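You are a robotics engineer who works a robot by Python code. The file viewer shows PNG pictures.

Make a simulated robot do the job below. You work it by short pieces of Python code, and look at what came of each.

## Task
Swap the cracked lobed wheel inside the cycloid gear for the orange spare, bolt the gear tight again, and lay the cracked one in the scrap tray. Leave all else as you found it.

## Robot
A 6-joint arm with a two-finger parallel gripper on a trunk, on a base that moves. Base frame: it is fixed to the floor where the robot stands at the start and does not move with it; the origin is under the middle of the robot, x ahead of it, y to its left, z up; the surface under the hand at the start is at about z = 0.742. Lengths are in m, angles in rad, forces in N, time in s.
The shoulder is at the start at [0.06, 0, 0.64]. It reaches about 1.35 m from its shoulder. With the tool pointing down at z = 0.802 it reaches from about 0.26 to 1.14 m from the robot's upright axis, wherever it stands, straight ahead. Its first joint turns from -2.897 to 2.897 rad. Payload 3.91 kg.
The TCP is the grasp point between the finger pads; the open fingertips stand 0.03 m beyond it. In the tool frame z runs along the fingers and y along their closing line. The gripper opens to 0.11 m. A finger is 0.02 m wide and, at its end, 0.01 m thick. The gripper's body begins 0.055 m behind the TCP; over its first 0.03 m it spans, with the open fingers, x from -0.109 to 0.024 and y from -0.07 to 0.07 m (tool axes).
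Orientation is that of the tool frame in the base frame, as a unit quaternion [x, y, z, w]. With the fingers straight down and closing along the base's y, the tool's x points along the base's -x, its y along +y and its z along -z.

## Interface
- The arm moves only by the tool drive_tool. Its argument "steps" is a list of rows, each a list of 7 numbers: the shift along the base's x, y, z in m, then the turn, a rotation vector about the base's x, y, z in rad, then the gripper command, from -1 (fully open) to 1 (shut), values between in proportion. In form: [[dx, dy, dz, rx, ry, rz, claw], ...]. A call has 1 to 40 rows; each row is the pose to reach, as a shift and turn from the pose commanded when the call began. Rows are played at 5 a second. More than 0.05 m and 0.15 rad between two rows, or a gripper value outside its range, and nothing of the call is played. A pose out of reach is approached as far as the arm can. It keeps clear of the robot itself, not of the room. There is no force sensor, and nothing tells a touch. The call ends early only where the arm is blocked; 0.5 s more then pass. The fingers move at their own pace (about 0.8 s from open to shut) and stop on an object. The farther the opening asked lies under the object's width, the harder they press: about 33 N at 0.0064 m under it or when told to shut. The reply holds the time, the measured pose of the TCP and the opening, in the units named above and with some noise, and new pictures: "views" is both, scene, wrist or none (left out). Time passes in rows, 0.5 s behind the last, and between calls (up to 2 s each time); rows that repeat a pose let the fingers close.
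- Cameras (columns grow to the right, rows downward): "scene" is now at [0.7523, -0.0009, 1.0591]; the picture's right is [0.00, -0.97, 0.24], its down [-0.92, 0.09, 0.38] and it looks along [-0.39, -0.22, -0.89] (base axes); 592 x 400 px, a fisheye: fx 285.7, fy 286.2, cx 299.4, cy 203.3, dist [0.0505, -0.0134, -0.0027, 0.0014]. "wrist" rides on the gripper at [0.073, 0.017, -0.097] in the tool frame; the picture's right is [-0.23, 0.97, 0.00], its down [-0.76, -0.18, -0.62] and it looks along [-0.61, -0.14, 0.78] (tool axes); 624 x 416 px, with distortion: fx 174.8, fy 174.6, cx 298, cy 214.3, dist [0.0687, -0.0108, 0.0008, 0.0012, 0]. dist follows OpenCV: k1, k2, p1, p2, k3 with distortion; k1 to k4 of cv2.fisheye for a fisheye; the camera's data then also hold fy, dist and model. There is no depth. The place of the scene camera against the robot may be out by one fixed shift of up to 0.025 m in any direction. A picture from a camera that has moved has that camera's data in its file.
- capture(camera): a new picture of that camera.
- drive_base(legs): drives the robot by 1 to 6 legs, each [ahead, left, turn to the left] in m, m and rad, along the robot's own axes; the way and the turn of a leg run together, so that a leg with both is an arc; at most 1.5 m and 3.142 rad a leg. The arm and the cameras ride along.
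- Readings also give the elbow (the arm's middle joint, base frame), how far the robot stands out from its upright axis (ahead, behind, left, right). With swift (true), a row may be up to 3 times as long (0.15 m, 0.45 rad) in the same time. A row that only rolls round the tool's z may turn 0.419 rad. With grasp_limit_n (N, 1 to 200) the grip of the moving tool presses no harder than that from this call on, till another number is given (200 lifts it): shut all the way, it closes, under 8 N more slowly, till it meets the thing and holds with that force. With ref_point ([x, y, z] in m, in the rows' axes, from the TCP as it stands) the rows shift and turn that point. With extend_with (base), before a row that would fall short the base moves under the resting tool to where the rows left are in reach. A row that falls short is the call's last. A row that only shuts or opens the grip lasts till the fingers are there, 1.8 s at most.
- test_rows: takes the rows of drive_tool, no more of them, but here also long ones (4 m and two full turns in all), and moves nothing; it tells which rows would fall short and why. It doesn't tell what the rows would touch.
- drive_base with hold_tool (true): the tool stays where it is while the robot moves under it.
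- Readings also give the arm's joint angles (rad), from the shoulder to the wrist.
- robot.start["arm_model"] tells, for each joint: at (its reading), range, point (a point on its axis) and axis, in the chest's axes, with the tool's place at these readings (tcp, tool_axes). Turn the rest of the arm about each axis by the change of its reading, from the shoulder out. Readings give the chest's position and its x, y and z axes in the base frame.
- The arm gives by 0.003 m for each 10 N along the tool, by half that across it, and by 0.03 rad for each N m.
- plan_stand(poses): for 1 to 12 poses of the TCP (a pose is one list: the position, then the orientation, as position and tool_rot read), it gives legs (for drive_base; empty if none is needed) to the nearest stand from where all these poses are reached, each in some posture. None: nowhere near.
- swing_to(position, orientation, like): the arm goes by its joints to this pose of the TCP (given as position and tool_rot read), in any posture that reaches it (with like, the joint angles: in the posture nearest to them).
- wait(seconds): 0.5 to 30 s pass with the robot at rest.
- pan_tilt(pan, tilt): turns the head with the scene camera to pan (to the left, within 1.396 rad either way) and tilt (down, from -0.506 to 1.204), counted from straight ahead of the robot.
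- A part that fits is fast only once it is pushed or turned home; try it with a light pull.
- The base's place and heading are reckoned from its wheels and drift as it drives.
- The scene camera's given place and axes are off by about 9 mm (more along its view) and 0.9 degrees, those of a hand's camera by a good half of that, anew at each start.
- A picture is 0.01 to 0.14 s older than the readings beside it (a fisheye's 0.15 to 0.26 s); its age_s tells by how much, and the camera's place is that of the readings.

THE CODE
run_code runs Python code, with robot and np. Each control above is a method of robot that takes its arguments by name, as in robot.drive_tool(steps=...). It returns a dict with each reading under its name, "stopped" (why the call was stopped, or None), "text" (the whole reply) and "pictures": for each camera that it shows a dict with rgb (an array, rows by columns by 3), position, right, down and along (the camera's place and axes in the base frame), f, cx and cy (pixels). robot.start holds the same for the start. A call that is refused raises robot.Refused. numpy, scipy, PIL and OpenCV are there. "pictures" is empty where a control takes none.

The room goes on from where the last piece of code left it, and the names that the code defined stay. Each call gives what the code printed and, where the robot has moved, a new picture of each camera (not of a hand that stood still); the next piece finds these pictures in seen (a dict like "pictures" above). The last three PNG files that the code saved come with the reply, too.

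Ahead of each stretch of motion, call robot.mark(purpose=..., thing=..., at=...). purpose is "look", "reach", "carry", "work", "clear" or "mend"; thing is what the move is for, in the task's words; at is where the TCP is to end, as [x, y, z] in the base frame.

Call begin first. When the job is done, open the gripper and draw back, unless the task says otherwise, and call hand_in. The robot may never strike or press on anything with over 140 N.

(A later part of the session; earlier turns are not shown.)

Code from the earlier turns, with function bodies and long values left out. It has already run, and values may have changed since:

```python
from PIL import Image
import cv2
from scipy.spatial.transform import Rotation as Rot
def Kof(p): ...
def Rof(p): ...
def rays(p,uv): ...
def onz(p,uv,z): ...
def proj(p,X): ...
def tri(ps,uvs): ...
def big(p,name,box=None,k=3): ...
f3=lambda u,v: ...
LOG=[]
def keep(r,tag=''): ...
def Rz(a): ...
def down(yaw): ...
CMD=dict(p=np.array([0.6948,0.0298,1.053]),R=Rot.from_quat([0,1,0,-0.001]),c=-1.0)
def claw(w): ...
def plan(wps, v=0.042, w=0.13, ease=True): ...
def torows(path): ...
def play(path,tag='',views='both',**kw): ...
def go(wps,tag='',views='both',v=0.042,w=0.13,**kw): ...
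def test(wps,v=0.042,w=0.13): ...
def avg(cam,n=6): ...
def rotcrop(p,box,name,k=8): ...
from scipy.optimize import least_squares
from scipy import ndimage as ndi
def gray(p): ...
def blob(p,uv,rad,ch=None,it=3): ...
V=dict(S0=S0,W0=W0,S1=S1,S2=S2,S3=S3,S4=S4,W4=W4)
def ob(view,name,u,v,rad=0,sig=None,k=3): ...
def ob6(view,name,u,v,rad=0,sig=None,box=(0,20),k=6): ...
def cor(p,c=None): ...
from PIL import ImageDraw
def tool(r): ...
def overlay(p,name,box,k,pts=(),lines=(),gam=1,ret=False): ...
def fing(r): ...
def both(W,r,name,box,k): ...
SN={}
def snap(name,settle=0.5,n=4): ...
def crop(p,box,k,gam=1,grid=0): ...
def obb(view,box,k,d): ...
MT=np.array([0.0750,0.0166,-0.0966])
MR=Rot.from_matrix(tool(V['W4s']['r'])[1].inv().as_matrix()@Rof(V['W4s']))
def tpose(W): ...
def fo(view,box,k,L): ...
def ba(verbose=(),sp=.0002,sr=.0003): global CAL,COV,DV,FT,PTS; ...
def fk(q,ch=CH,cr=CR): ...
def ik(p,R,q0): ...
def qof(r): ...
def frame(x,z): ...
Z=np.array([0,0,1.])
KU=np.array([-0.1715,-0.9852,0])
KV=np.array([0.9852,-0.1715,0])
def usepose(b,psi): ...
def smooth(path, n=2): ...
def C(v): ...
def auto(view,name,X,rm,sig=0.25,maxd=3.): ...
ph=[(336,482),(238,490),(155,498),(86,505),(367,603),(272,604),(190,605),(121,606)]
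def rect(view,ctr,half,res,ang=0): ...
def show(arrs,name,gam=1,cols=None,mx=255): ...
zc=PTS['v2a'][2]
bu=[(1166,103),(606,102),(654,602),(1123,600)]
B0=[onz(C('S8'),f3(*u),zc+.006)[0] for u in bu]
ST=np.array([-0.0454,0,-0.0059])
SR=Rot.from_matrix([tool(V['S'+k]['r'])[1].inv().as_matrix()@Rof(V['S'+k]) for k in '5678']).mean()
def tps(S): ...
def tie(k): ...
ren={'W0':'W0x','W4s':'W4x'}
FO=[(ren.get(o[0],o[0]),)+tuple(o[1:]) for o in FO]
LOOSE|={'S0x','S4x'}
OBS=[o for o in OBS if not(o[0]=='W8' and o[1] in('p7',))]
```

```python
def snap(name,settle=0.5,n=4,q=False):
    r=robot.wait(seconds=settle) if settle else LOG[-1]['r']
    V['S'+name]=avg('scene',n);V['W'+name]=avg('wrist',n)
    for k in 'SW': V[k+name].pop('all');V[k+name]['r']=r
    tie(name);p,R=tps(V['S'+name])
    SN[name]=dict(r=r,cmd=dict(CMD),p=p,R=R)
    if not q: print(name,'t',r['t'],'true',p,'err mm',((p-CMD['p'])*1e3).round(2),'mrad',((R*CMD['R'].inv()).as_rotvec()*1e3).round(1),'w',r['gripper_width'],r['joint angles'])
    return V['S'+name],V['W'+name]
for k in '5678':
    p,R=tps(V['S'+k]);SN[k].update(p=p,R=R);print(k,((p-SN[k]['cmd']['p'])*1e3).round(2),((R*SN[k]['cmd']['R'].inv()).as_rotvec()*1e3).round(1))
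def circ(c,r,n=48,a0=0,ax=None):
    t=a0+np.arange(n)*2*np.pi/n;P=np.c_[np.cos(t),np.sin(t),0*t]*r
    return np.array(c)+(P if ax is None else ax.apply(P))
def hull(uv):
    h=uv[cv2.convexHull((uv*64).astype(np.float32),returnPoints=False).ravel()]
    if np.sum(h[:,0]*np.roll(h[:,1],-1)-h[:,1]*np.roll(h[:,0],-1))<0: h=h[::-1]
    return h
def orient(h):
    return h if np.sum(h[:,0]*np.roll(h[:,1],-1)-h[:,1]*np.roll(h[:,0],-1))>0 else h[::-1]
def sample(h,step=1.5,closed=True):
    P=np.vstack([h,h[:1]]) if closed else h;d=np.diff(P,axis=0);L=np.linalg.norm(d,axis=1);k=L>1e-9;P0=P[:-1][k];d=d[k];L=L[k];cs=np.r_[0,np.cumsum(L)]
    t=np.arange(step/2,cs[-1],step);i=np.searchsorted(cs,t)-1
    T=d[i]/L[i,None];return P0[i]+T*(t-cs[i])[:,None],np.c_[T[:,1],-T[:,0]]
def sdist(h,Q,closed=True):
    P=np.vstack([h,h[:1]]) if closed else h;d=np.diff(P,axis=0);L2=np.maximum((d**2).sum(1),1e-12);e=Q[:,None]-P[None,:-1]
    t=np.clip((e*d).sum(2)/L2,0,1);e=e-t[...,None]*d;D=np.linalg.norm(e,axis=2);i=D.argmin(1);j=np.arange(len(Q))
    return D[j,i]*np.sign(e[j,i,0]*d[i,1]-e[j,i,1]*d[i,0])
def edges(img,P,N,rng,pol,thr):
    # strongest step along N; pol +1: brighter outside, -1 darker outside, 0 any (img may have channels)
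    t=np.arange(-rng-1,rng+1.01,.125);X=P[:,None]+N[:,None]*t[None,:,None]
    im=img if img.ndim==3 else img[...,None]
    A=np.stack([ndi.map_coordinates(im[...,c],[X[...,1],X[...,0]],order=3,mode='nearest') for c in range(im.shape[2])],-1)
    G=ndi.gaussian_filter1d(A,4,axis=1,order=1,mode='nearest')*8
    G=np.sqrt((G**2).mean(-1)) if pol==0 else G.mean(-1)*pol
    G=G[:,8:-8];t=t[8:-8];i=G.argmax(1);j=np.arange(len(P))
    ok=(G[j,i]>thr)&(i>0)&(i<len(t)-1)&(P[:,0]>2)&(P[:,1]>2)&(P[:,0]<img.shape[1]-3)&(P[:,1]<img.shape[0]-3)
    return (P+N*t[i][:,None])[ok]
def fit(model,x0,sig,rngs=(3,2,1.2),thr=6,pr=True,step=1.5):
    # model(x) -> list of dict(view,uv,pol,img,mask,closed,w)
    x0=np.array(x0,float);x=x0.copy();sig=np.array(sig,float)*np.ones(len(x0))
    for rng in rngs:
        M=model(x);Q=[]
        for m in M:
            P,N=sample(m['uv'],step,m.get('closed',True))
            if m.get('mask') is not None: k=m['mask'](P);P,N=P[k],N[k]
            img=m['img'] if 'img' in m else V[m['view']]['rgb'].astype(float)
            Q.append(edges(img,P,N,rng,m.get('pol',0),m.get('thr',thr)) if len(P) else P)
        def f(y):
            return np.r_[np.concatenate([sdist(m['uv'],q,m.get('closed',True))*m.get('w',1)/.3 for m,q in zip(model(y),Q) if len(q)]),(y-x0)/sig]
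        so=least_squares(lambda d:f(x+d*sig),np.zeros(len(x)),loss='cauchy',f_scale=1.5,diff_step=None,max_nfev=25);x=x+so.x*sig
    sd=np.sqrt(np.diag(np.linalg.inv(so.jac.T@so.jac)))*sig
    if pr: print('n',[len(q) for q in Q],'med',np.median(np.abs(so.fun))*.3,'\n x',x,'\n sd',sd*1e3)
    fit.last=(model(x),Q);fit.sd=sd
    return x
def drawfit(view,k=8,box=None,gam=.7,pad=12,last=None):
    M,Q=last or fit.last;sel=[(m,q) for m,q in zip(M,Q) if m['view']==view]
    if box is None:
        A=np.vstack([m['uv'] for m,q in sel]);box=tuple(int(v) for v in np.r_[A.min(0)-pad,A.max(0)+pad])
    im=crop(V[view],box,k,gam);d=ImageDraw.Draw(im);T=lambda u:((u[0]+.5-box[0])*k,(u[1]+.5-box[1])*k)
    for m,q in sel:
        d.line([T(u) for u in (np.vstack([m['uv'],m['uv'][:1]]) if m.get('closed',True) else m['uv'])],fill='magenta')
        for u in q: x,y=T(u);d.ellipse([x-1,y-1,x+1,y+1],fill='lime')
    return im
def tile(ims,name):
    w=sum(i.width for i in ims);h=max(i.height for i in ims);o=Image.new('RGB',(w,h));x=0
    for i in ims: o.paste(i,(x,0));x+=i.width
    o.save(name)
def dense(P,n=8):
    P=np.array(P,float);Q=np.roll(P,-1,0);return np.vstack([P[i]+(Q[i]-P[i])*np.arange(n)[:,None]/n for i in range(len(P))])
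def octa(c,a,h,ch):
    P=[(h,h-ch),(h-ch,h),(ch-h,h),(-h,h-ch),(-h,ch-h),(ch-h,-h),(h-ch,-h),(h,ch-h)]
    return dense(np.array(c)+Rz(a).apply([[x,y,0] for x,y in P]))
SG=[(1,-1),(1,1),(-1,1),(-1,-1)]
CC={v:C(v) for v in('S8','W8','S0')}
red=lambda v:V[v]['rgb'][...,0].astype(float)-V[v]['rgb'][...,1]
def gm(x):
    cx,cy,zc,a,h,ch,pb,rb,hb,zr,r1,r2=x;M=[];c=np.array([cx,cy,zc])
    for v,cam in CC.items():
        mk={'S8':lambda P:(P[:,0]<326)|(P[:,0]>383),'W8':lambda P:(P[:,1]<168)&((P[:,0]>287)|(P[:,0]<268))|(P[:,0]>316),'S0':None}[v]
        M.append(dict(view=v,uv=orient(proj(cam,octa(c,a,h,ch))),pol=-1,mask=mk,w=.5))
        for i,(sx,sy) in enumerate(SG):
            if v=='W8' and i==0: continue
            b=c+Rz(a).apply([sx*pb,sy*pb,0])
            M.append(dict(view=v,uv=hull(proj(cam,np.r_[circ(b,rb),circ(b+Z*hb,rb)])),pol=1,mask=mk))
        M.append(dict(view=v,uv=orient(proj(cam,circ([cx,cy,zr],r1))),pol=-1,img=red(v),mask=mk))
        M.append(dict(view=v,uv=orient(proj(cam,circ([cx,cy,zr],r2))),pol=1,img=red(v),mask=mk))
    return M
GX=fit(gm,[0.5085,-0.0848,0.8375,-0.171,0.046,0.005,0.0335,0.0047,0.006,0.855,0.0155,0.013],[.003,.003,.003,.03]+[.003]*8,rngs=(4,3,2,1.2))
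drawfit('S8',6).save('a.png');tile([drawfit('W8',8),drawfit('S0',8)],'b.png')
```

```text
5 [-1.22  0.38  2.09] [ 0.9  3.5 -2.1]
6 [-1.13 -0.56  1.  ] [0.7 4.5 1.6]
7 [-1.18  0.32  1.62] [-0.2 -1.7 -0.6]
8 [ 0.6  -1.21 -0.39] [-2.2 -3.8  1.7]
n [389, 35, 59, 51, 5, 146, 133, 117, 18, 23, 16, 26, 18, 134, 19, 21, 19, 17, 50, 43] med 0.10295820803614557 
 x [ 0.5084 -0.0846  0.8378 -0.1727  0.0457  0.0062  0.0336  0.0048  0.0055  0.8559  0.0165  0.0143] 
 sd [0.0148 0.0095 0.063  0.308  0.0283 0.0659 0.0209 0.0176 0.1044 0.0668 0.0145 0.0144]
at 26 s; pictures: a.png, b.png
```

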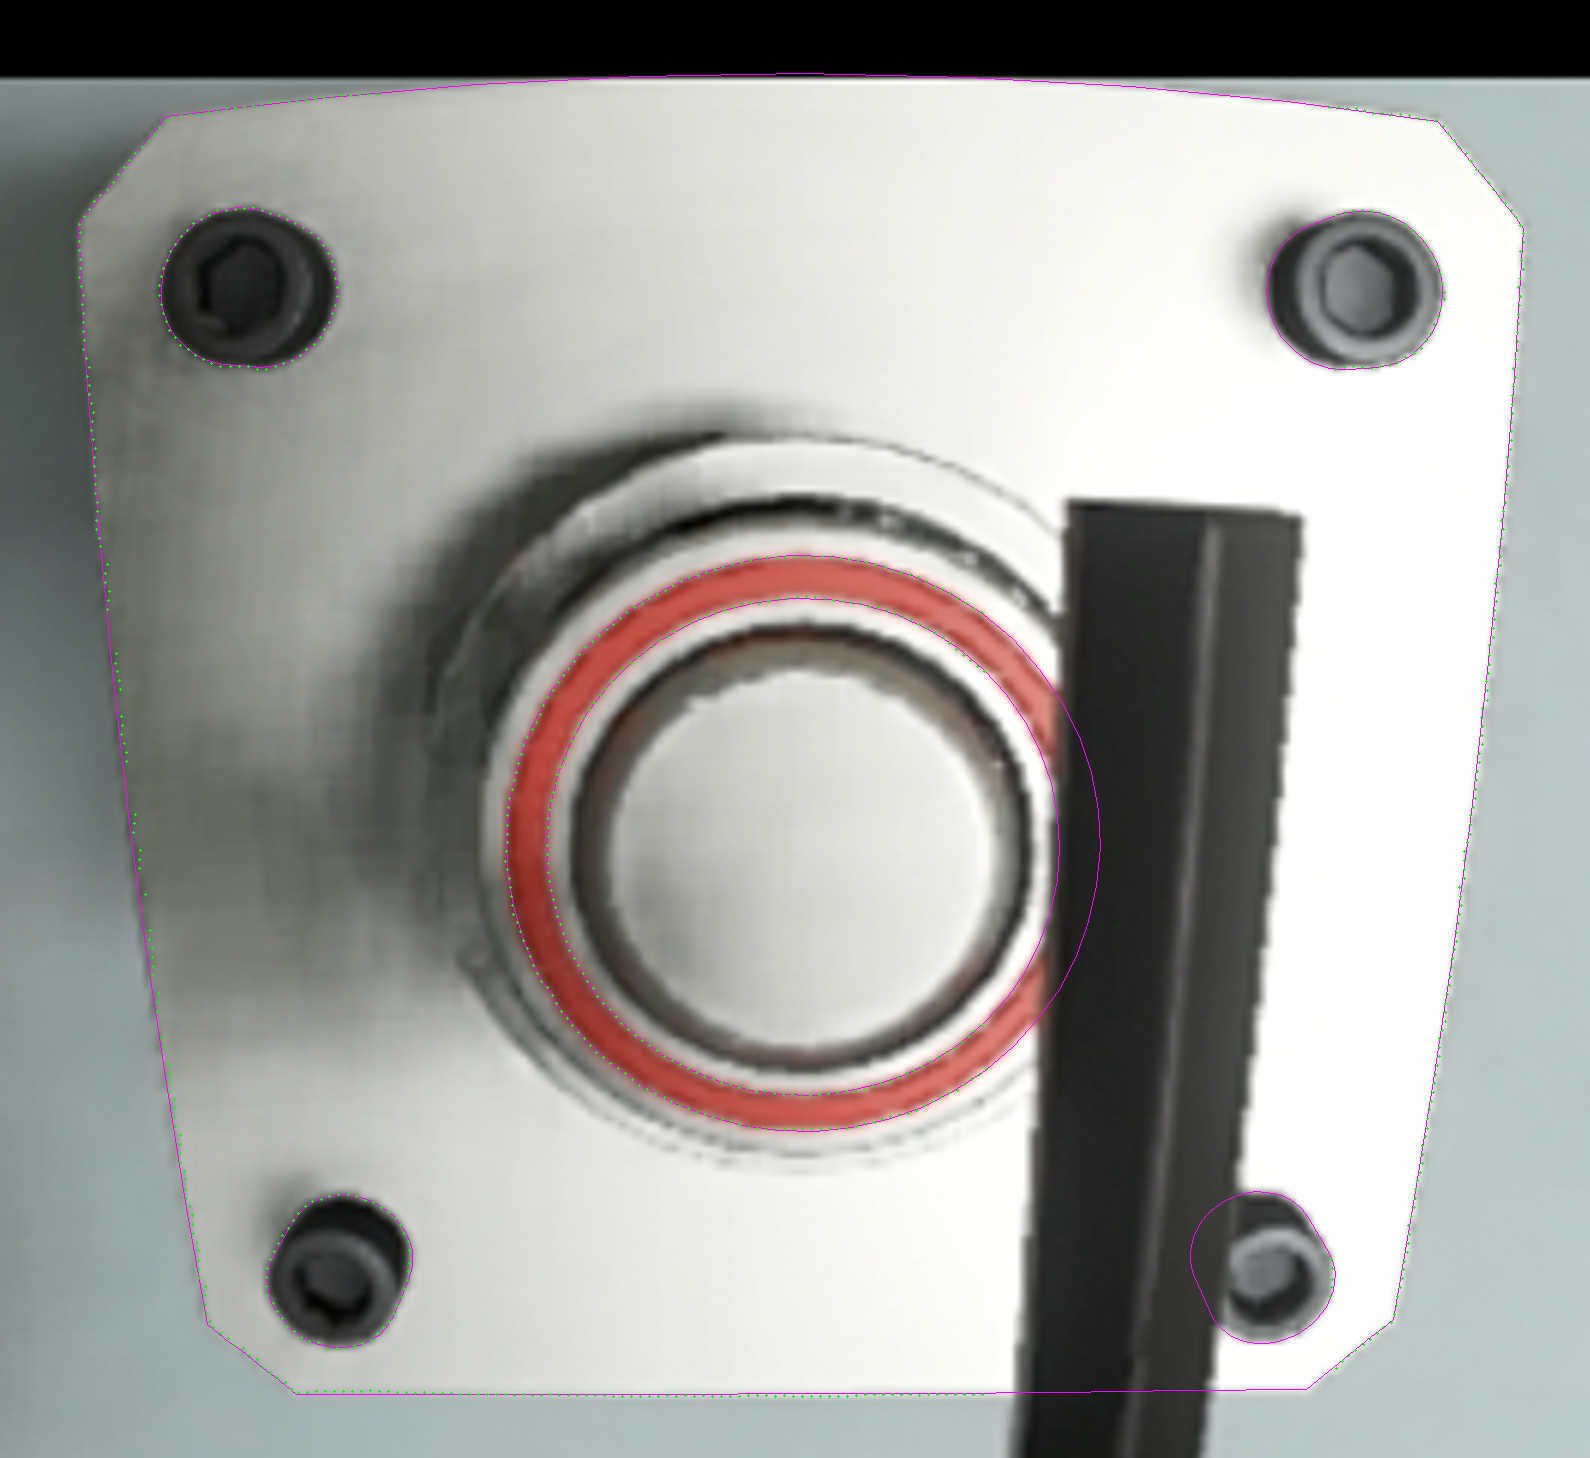

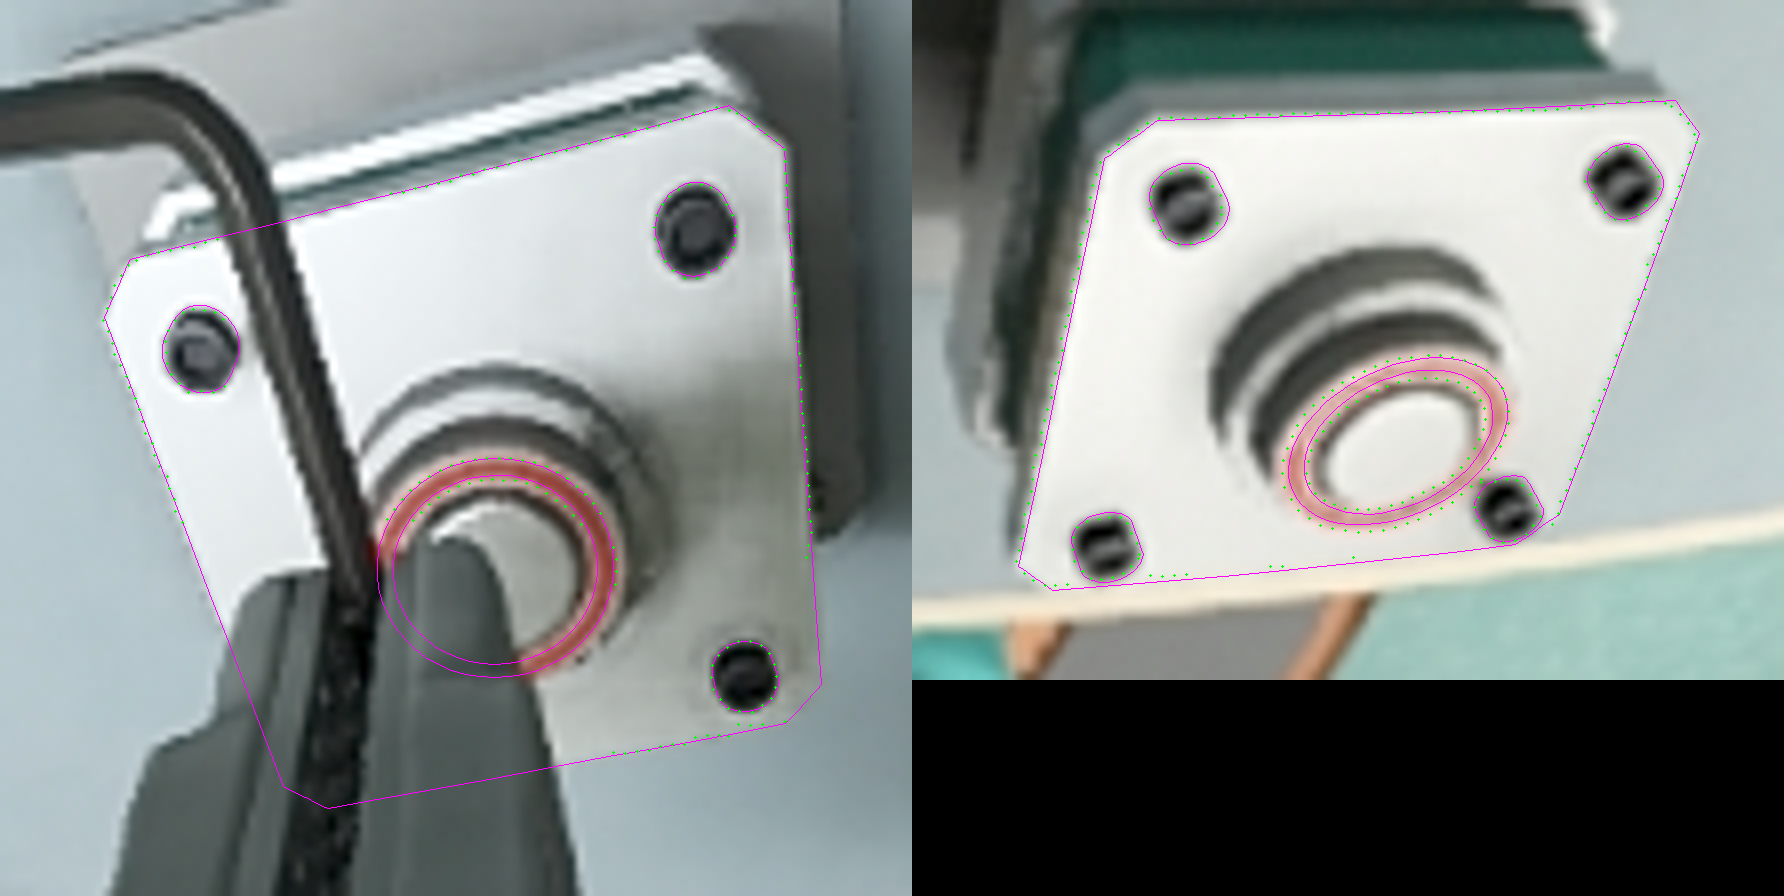

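```python
GC=np.array([GX[0],GX[1],0]);GA=GX[3];ZC=GX[2];ZH=ZC+0.006
BP=[GC+Rz(GA).apply([sx*GX[6],sy*GX[6],0])+Z*ZH for sx,sy in SG];print(np.array(BP))
def hexfit(views,b,s_=.0053,dep=.0033,mask=None,free=True,pr=True):
    D=[]
    for v in views:
        c=C(v);uv=proj(c,circ(b,.0052));lo=np.floor(uv.min(0)).astype(int)-1;hi=np.ceil(uv.max(0)).astype(int)+2;k=4
        us=lo[0]+(np.arange((hi[0]-lo[0])*k)+.5)/k-.5;vs=lo[1]+(np.arange((hi[1]-lo[1])*k)+.5)/k-.5;U,Vv=np.meshgrid(us,vs)
        d=rays(c,np.c_[U.ravel(),Vv.ravel()]);o=c['position'];X=(o+d*((b[2]-o[2])/d[:,2])[:,None]-b)[:,:2];sl=d[:,:2]/-d[:,2:]
        sh=U.shape;dn=lambda a,sh=sh,k=k:cv2.GaussianBlur(a.reshape(sh).astype(np.float32),(0,0),.45*k).reshape(sh[0]//k,k,sh[1]//k,k).mean((1,3))
        m=dn(np.hypot(*X.T))<.0038
        if mask: m&=mask(v,*np.meshgrid(np.arange(lo[0],hi[0]),np.arange(lo[1],hi[1])))
        D.append((X,sl,dn,m,np.log(gray(V[v])[lo[1]:hi[1],lo[0]:hi[0]][m]+8)))
    def res(x):
        th,s_,dep,dx,dy=x;n=np.array([[np.cos(th+np.pi/6+i*np.pi/3),np.sin(th+np.pi/6+i*np.pi/3)] for i in range(6)]);out=[]
        for X,sl,dn,m,y in D:
            Y=X-[dx,dy];a=s_/2-Y@n.T;ins=np.clip(a.min(1)/1e-4+.5,0,1);sp=sl@n.T;t=np.where(sp>1e-6,np.maximum(a,0)/np.maximum(sp,1e-6),9);i=t.argmin(1)
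            fl=np.clip((a-sp*dep).min(1)/1e-4+.5,0,1)
            F=[1-ins,(1-ins)*Y[:,0]*200,(1-ins)*Y[:,1]*200,ins*fl,ins*fl*Y[:,0]*200,ins*fl*Y[:,1]*200]+[ins*(1-fl)*(i==j) for j in range(6)]
            A=np.stack([dn(f_)[m] for f_ in F],1);ym=y.mean();w=np.linalg.solve(A.T@A+.05*np.eye(12),A.T@(y-ym));out.append((A@w+ym-y)/y.std())
        return np.concatenate(out)
    ths=np.radians(np.arange(0,60,4));cs=[(res([t,s_,dep,0,0])**2).mean() for t in ths]
    x=np.array([ths[int(np.argmin(cs))],s_,dep,0,0]);sg=np.array([.2,.0003,.0005,.0003,.0003])
    from scipy.optimize import minimize
    so=minimize(lambda d:(res(x+d*sg)**2).mean()*100+.3*(d[1:]**2).sum(),np.zeros(5),method='Nelder-Mead',options=dict(initial_simplex=np.vstack([np.zeros(5),np.eye(5)*.5]),xatol=.02,fatol=.01))
    x=x+so.x*sg
    if pr: print('corner angle %.1f'%(np.degrees(x[0])%60),'s,dep,dx,dy',x[1:]*1e3,'res %.3f'%(res(x)**2).mean(),'contrast %.2f'%(max(cs)/min(cs)))
    return x
HX=[hexfit(['S8'],b,mask=(lambda v,U,Vv:U>368.5-(Vv-190)*.1) if i==3 else None) for i,b in enumerate(BP)]
def hexim(v,b,x,mx=160):
    a=rect(v,b,.008,.00004);im=Image.fromarray((255*np.clip(a/mx,0,1)**.6).astype(np.uint8));d=ImageDraw.Draw(im)
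    P=circ([x[3],x[4],0],x[1]/np.sqrt(3),6,x[0]);d.polygon([(200-p[1]/.00004,200-p[0]/.00004) for p in P],outline='red');return im
tile([hexim('S8',b,x) for b,x in zip(BP,HX)],'a.png')
# key model: origin at the corner of the centre lines, x along the long leg towards its tip, z along the short leg towards its tip
def keyparts(LL,LS,rb=.007,s_=.005):
    r=s_/np.sqrt(3);t=np.arange(6)*np.pi/3;a,b=r*np.cos(t),r*np.sin(t)
    lg=lambda x:np.c_[x+0*a,b,a];shh=lambda z:np.c_[a,b,z+0*a]
    return np.vstack([lg(x) for x in np.linspace(rb,LL,10)]),np.vstack([shh(z) for z in np.linspace(rb,LS,6)])
def keysil(cam,p,R,LL,LS,s_=.005):
    out=[]
    for P in keyparts(LL,LS,s_=s_):
        uv=proj(cam,p+R.apply(P)).reshape(-1,6,2);ax=uv.mean(1);d=np.gradient(ax,axis=0);d/=np.linalg.norm(d,axis=1)[:,None];n=np.c_[d[:,1],-d[:,0]]
        o=((uv-ax[:,None])*n[:,None]).sum(2);j=np.arange(len(uv));A=uv[j,o.argmax(1)];B=uv[j,o.argmin(1)]
        h=hull(uv[-1]);ia=np.linalg.norm(h-A[-1],axis=1).argmin();h=np.roll(h,-ia,0);ib=np.linalg.norm(h-B[-1],axis=1).argmin()
        out.append(np.vstack([A,h[1:ib],B[::-1]]))
    return out
KR0=frame(-KU,KV);KP0=np.array([0.3688,-0.4517,0.7590])
CC={v:C(v) for v in('S4s','S5','W5','S6','W6')}
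MK={'S5':lambda P:P[:,0]<365,'W5':None,'S4s':None,'S6':lambda P:P[:,0]<335,'W6':lambda P:P[:,1]<180}
def km(x):
    R=Rz(x[3])*KR0;return [dict(view=v,uv=u,pol=1,closed=False,mask=MK[v]) for v,c in CC.items() for u in keysil(c,x[:3],R,x[4],x[5],x[6])]
KX=fit(km,np.r_[KP0,0,.0926,.035,.005],[.002]*3+[.02,.003,.003,.0005],rngs=(5,3,2,1.2))
tile([drawfit(v,4) for v in CC],'b.png')
```

```text
[[ 0.5357 -0.1234  0.8438]
 [ 0.5473 -0.0573  0.8438]
 [ 0.4811 -0.0457  0.8438]
 [ 0.4696 -0.1119  0.8438]]
corner angle 54.1 s,dep,dx,dy [ 5.511   3.9667 -0.0051 -0.1057] res 0.139 contrast 1.38
corner angle 45.6 s,dep,dx,dy [ 5.4605  2.8383 -0.076  -0.4336] res 0.227 contrast 1.19
corner angle 48.9 s,dep,dx,dy [ 5.3553  2.8693  0.2597 -0.3083] res 0.094 contrast 1.30
corner angle 56.5 s,dep,dx,dy [5.6564 3.656  0.1177 0.0798] res 0.053 contrast 1.42
n [182, 55, 235, 53, 125, 50, 233, 17, 79, 40] med 0.17120816638673161 
 x [ 0.3685 -0.4503  0.7578 -0.      0.092   0.0331  0.0047] 
 sd [0.0177 0.0218 0.0164 0.2788 0.0302 0.0821 0.0098]
at 26 s; pictures: a.png, b.png
```

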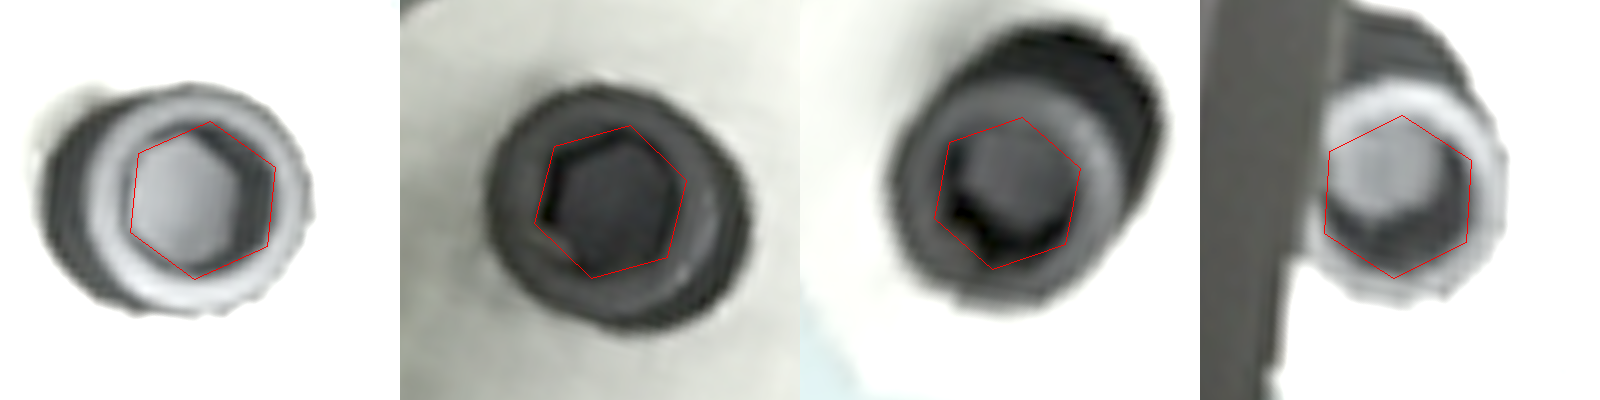

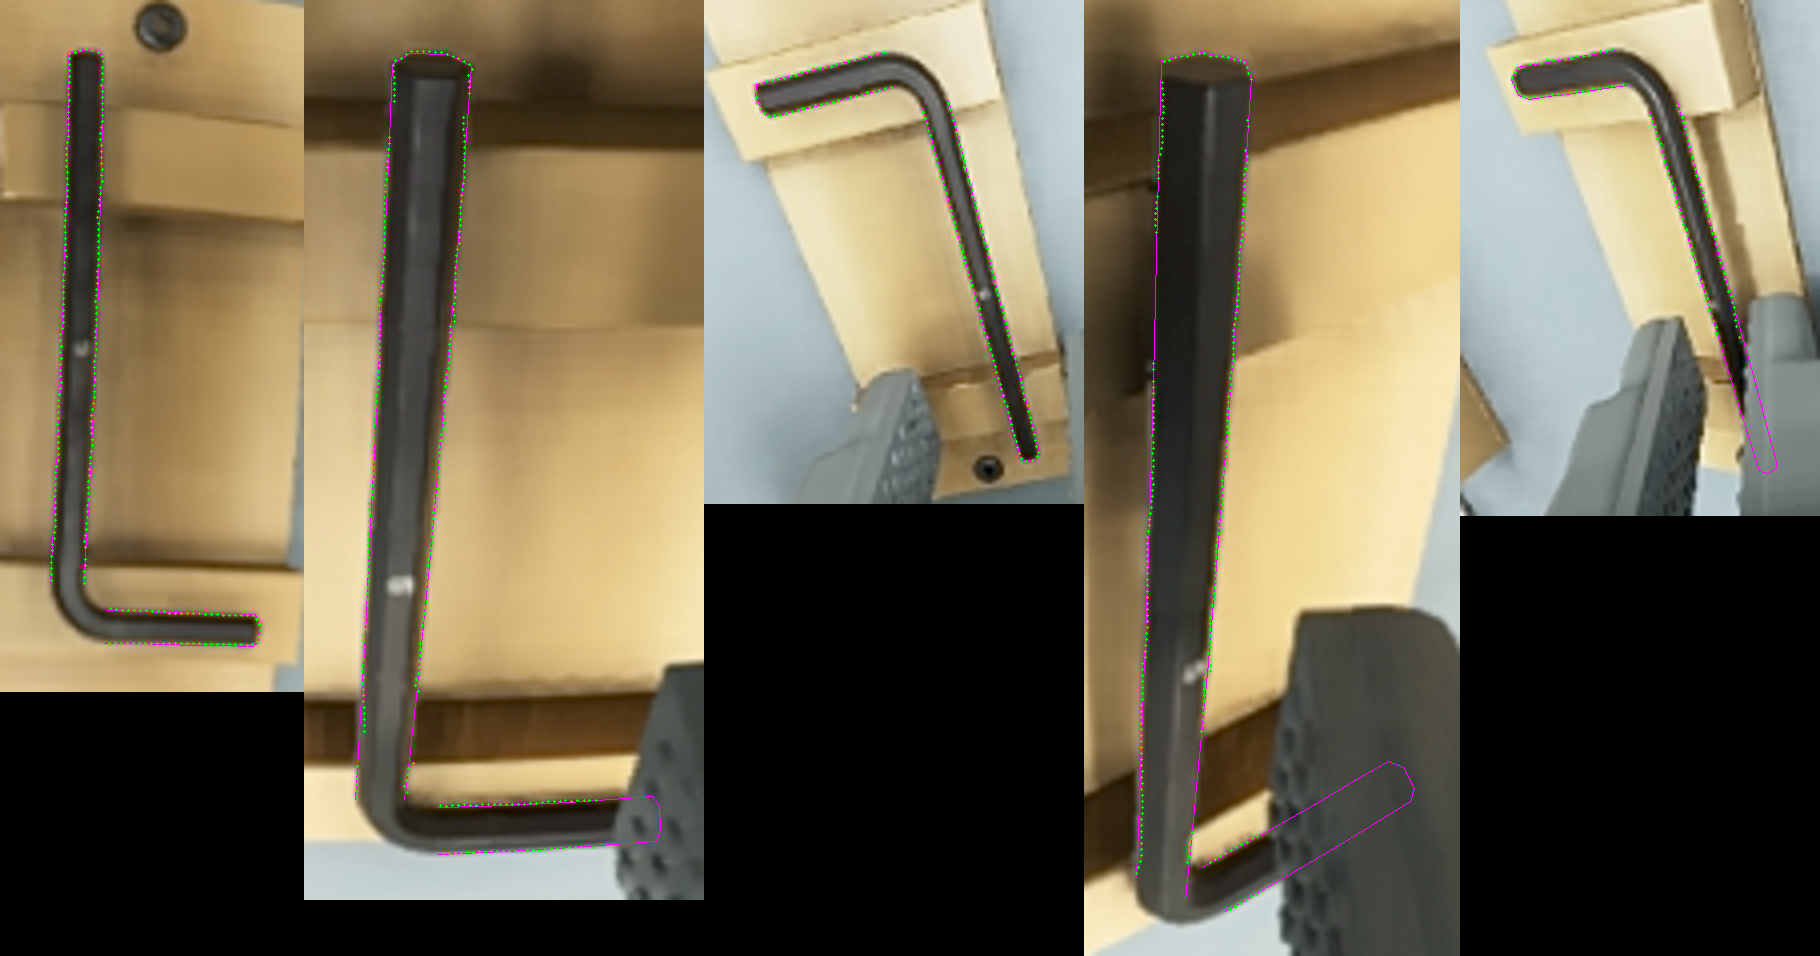

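```python
LL,LS=0.092,0.0332
KREST=(KX[:3].copy(),Rz(KX[3])*KR0)
KH=[SN['7']['R'].inv().apply(KREST[0]-SN['7']['p']),SN['7']['R'].inv()*KREST[1]]
print(KH[0],KH[1].as_matrix())
def occl(cam,k,X):
    # is the line of sight to the points X cut by a finger (or the palm)?
    p,R=SN[k]['p'],SN[k]['R'];w=SN[k]['r']['gripper_width'];o=R.inv().apply(cam['position']-p);Y=R.inv().apply(X-p)
    t=np.linspace(.02,1,200);Q=o+(Y-o)[:,None]*t[None,:,None];ay=np.abs(Q[...,1])
    th=np.where(Q[...,2]>.012,.0125,.021)
    return ((np.abs(Q[...,0])<.0125)&(Q[...,2]<.0315)&(ay>w/2-.001)&(ay<w/2+th)).any(1)|((np.abs(Q[...,0])<.027)&(Q[...,2]<-.052)&(ay<.07)).any(1)
def fmask(v,ref,extra=None):
    cam=C(v);dist=np.linalg.norm(ref-cam['position'])
    def m(P):
        k=~occl(cam,v[1:],cam['position']+rays(cam,P)*dist)
        return k if extra is None else k&extra(P)
    return m
def keyfit(k,views='SW',rngs=(4,2.5,1.2),sig=(.001,.0005,.001,.03,.03,.01),extra=None,pr=True):
    p,R=SN[k]['p'],SN[k]['R'];CC={v+k:C(v+k) for v in views};ref=p+R.apply(KH[0]+KH[1].apply([0,0,LS]))
    MK={v:fmask(v,ref,extra and extra(v)) for v in CC};g=np.array([0,0,.025])
    def pose(x):
        Q=Rot.from_rotvec(x[3:]);return g+Q.apply(KH[0]-g)+x[:3],Q*KH[1]
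    def m(x):
        a,B=pose(x);return [dict(view=v,uv=u,pol=1,closed=False,mask=MK[v]) for v,c in CC.items() for u in keysil(c,p+R.apply(a),R*B,LL,LS,.00475)]
    x=fit(m,np.zeros(6),sig,rngs=rngs,pr=False);a,B=pose(x)
    if pr: print('key shift in hand mm/mrad',(x*1e3).round(2),'tip',p+R.apply(a+B.apply([0,0,LS])),'axis',(R*B).apply([0,0,1]),'psi %.1f'%np.degrees(np.arctan2(*(R*B).apply([1,0,0])[1::-1])),[len(q) for q in fit.last[1]])
    return [a,B]
KH=keyfit('8');print(KH[0],KH[1].as_matrix())
tile([drawfit('S8',3,(280,40,420,340)),drawfit('W8',8,(215,100,315,200))],'a.png')
def keypose(tip,psi):
    R=frame([np.cos(psi),np.sin(psi),0],-Z)*KH[1].inv();return np.array(tip)-R.apply(KH[0]+KH[1].apply([0,0,LS])),R
q=qof(V['S8']['r'])
for b in BP:
    qq=ik(*keypose(b,np.radians(-30)),np.array([.6,-.1,2.2,1.05,1.35,-.5]))
    print([ik(*keypose(b,np.radians(a)),qq).round(2) for a in(-70,20)])
```

```text
[ 0.0522 -0.0001  0.0247] [[-1.     -0.0001 -0.0005]
 [ 0.0005 -0.5015 -0.8652]
 [-0.0002 -0.8652  0.5015]]
key shift in hand mm/mrad [-0.27  0.28 -0.93 -3.88  0.75  1.7 ] tip [ 0.4327 -0.1083  0.8939] axis [-0.1478 -0.8513 -0.5035] psi -10.0 [218, 0, 56, 44]
[0.0519 0.0003 0.0237] [[-1.      0.0001  0.0013]
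 [-0.0012 -0.5048 -0.8632]
 [ 0.0006 -0.8632  0.5048]]
[array([ 0.66, -0.26,  2.35,  1.29,  0.86, -0.27]), array([ 0.46,  0.19,  1.88,  0.68,  1.88, -0.88])]
[array([ 0.5 , -0.31,  2.39,  1.33,  0.73, -0.2 ]), array([ 0.36,  0.16,  1.91,  0.74,  1.82, -0.82])]
[array([ 0.57, -0.44,  2.48,  1.27,  0.8 , -0.16]), array([ 0.38,  0.06,  2.04,  0.73,  1.81, -0.85])]
[array([ 0.76, -0.37,  2.43,  1.24,  0.95, -0.26]), array([ 0.49,  0.09,  2.01,  0.65,  1.88, -0.92])]
at 26 s; pictures: a.png
```

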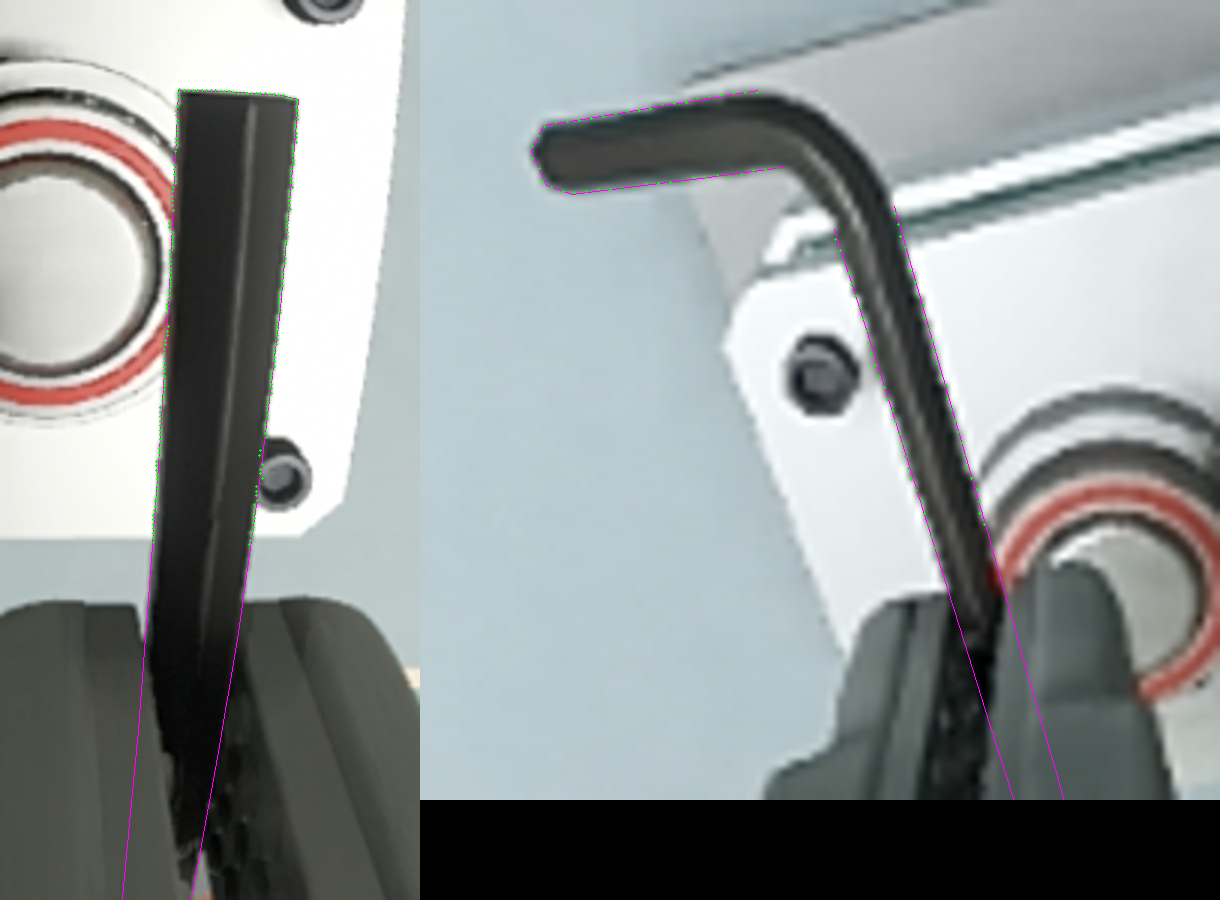

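```python
HEAD={(0.0,0.5):(ST.copy(),SR,(0.002,0.499))};HS=(0.0,0.5)
def sethead(pan,tilt):
    global ST,SR,HS
    robot.wait(seconds=0.5);p,R=tps(robot.capture(camera='scene')['pictures']['scene'])
    robot.pan_tilt(pan=pan,tilt=tilt);r=robot.wait(seconds=1.0);S=robot.capture(camera='scene')['pictures']['scene']
    ST=R.inv().apply(S['position']-p);SR=R.inv()*Rot.from_matrix(Rof(S));HS=(pan,tilt)
    print('head',r['head pan, tilt'],ST,SR.as_rotvec(),r['position'],r['joint angles'],r['stands out'])
    HEAD[HS]=(ST.copy(),SR,tuple(r['head pan, tilt']))
robot.mark(purpose='look',thing='tip of the hex key',at=list(CMD['p']))
sethead(-0.33,0.5)
S,W=snap('9',0)
for k in 'SW': V[k+'9']['r']=SN['9']['r']=SN['8']['r']
KH=keyfit('9')
drawfit('S9',3,(0,0,592,400)).save('a.png')
```

```text
head [-0.328, 0.499] [-0.0453 -0.0401 -0.0126] [-0.1325  0.632  -1.44  ] [0.4879, -0.0892, 0.9346] [0.204, -0.262, 0.0, 2.068, -0.002, 1.328, -0.031] [0.599, 0.305, 0.305, 0.305]
9 t 24.8 true [ 0.4886 -0.0892  0.9346] err mm [ 0.6  -1.21 -0.39] mrad [-2.2 -3.8  1.7] w 0.0043 [0.202, -0.264, 0.0, 2.068, -0.002, 1.33, -0.03]
key shift in hand mm/mrad [ 0.09 -0.28  0.74 13.24 -5.15  0.22] tip [ 0.4326 -0.1088  0.8933] axis [-0.1466 -0.8581 -0.492 ] psi -10.0 [205, 36, 59, 44]
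at 29 s; pictures: scene, wrist, a.png
```

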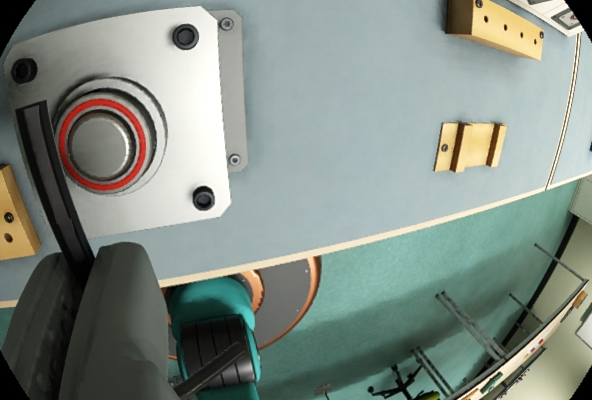

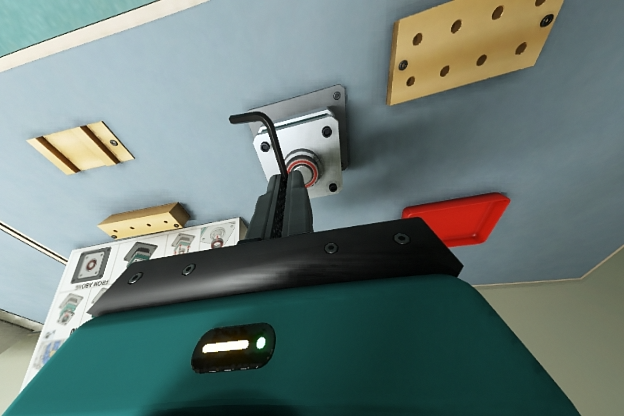

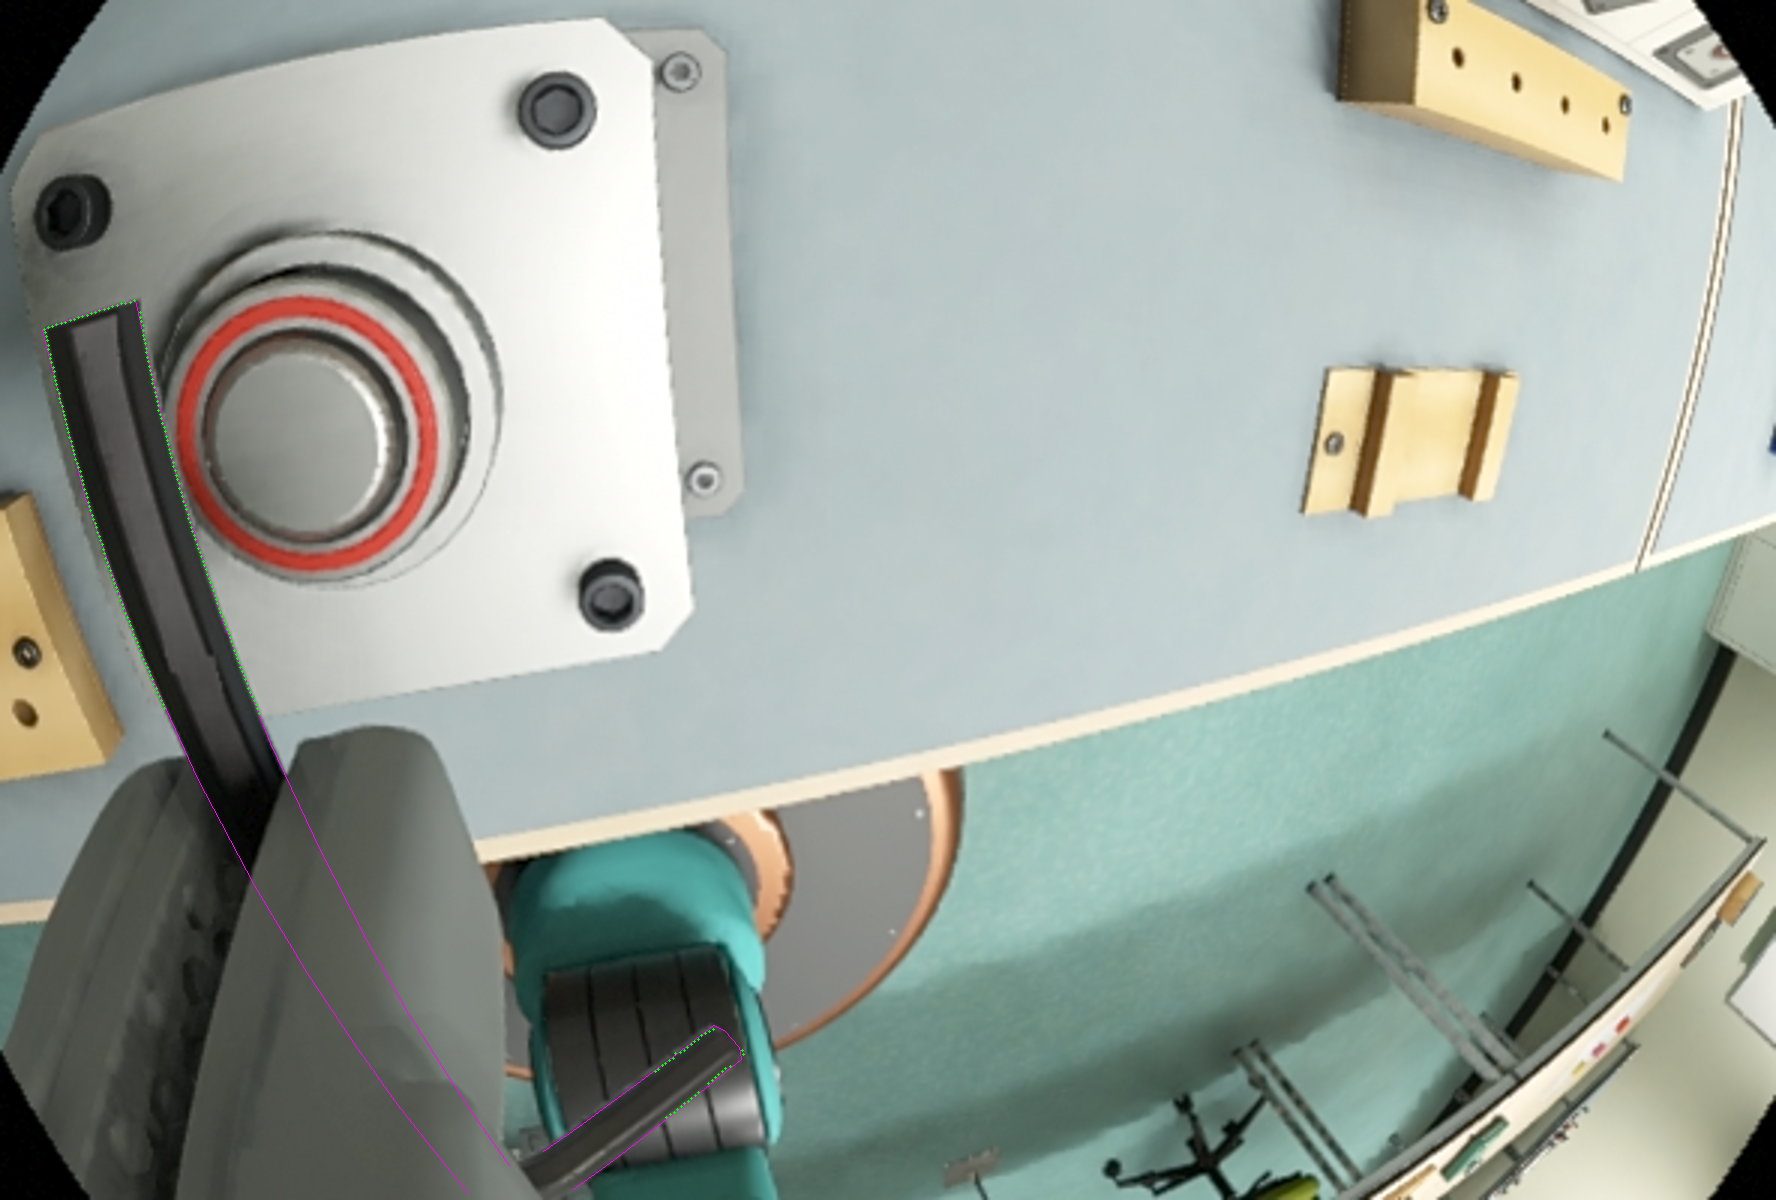

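```python
for i in (0,1,3): hexfit(['S9'],BP[i])
def boxpts(x,y,z,st=.006):
    g=[np.linspace(a,b,max(2,int((b-a)/st)+1)) for a,b in(x,y,z)];P=np.stack(np.meshgrid(*g,indexing='ij'),-1).reshape(-1,3)
    return P[np.any([np.isclose(P[:,i],g[i][0])|np.isclose(P[:,i],g[i][-1]) for i in range(3)],0)]
def handpts(w):
    F=[boxpts((-.01,.01),(w/2,w/2+.01),(.012,.03),.004),boxpts((-.012,.012),(w/2,w/2+.019),(-.055,.012))]
    F=np.vstack(F);F=np.vstack([F,F*[1,-1,1]])
    body=np.vstack([boxpts((-.025,.025),(-.07,.07),(-.14,-.055),.01),boxpts((.05,.10),(-.01,.045),(-.13,-.085),.01),boxpts((-.05,.05),(-.05,.05),(-.26,-.14),.02)])
    H=boxpts((-.045,.02),(-.035,.035),(-.03,.10),.012);H=Rot.from_rotvec([-HS[0],0,0]).apply(Rot.from_rotvec([0,HS[1],0]).apply(H))+[-.085,0,-.13]
    return dict(fingers=F,body=body,head=H)
def sbox(P,c,R,h):
    q=np.abs(R.inv().apply(P-c))-h;return np.linalg.norm(np.maximum(q,0),axis=1)+np.minimum(q.max(1),0)
cu=PTS['cc2']-PTS['cc1'];cv_=PTS['ct1']-PTS['cc1']
OBST=dict(card=(PTS['cc1']+(cu+cv_)/2,frame(cu,np.cross(cu,cv_)),np.array([np.linalg.norm(cu)/2,np.linalg.norm(cv_)/2,.003])),
 gear=(GC+Z*.79,Rz(GA),np.array([.047,.047,.054])),hub=(GC+Z*.84,Rz(GA),np.array([.019,.019,.0165])),table=(np.array([.8,0,.7]),Rz(0),np.array([.5,1,.042])),
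 block=((PTS['h0']+PTS['h3'])/2-Z*.017,Rz(GA),np.array([.02,.076,.017])))
def clear(path,w=None):
    best={}
    for p,R,c in path:
        for n,P in handpts(.055*(1-c) if w is None else w).items():
            X=p+R.apply(P)
            for o,b in OBST.items(): d=sbox(X,*b).min();best[n,o]=min(best.get((n,o),9),d)
    print({k:round(v*1e3) for k,v in best.items() if v<.03})
def planref(ref,wps,v=.04,w=.13):
    # like plan, but the waypoints give the place of a point ref (tool frame)
    p0=CMD['p'].copy();CMD['p']=p0+CMD['R'].apply(ref)
    try: pa=plan(wps,v,w)
    finally: CMD['p']=p0
    return [(p-R.apply(ref),R,c) for p,R,c in pa]
def ktip(): return KH[0]+KH[1].apply([0,0,LS])
for b in BP:
    clear([keypose(b-Z*.0035,np.radians(a))+(1,) for a in range(-70,-9,10)],.005)
    clear([keypose(b-Z*.0035,np.radians(a))+(1,) for a in range(0,21,10)],.005)
p1,R1=keypose(BP[0],np.radians(-69.9))
pa=planref(ktip(),[(BP[0]+Z*.03,R1,None,.03,.11),(BP[0]+Z*.005,R1,None,.009)])
clear(pa,.005)
robot.mark(purpose='carry',thing='hex key to the first bolt',at=list(pa[-1][0]))
play(pa,'hover b0',views=None)
S,W=snap('10',1.0)
kh=keyfit('10');print(BP[0])
drawfit('S10',3,(0,0,592,400)).save('a.png');drawfit('W10',8,(180,60,380,230)).save('b.png')
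```

```text
corner angle 55.6 s,dep,dx,dy [ 5.8417  3.3061 -0.1454  0.1219] res 0.282 contrast 1.14
corner angle 48.3 s,dep,dx,dy [ 5.4076  2.9765 -0.24   -0.4657] res 0.171 contrast 1.16
corner angle 44.4 s,dep,dx,dy [5.3229 3.2859 0.0462 0.0655] res 0.064 contrast 1.93
{('fingers', 'gear'): 28, ('head', 'card'): -1}
{('fingers', 'gear'): 29, ('body', 'card'): -2, ('head', 'card'): -1}
{('fingers', 'gear'): 17, ('fingers', 'hub'): 13, ('body', 'gear'): 8, ('body', 'hub'): 27, ('head', 'card'): 25}
{('fingers', 'gear'): 29, ('body', 'card'): 4}
{('fingers', 'gear'): 16, ('fingers', 'hub'): 3, ('body', 'gear'): 24, ('head', 'gear'): 28}
{('fingers', 'gear'): 16, ('fingers', 'hub'): 5, ('body', 'gear'): 8, ('body', 'hub'): 27, ('head', 'gear'): 29}
{('fingers', 'gear'): 16, ('fingers', 'hub'): 16}
{('fingers', 'gear'): 16, ('fingers', 'hub'): 3}
{}
9 hover b0 t 32.4 pos [0.5318, -0.1788, 0.8953] rot [0.493, 0.708, 0.415, 0.288] w 0.0043 stopped None
   err [-0.0019  0.0009  0.0011] [ 0.0019 -0.0042 -0.0004] q [0.672, -0.269, 0.0, 2.349, 1.299, 0.885, -0.265]
10 t 33.4 true [ 0.5327 -0.1802  0.8952] err mm [-0.94 -0.51  1.07] mrad [ 1.8 -2.1 -1.3] w 0.0043 [0.672, -0.269, 0.0, 2.349, 1.299, 0.885, -0.265]
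key shift in hand mm/mrad [-0.13  0.13  0.34 -3.88  9.69  1.2 ] tip [ 0.535  -0.1238  0.8502] axis [ 0.0037  0.0086 -1.    ] psi -69.5 [35, 95, 59, 44]
[ 0.5357 -0.1234  0.8438]
at 33 s; pictures: scene, wrist, a.png, b.png
```

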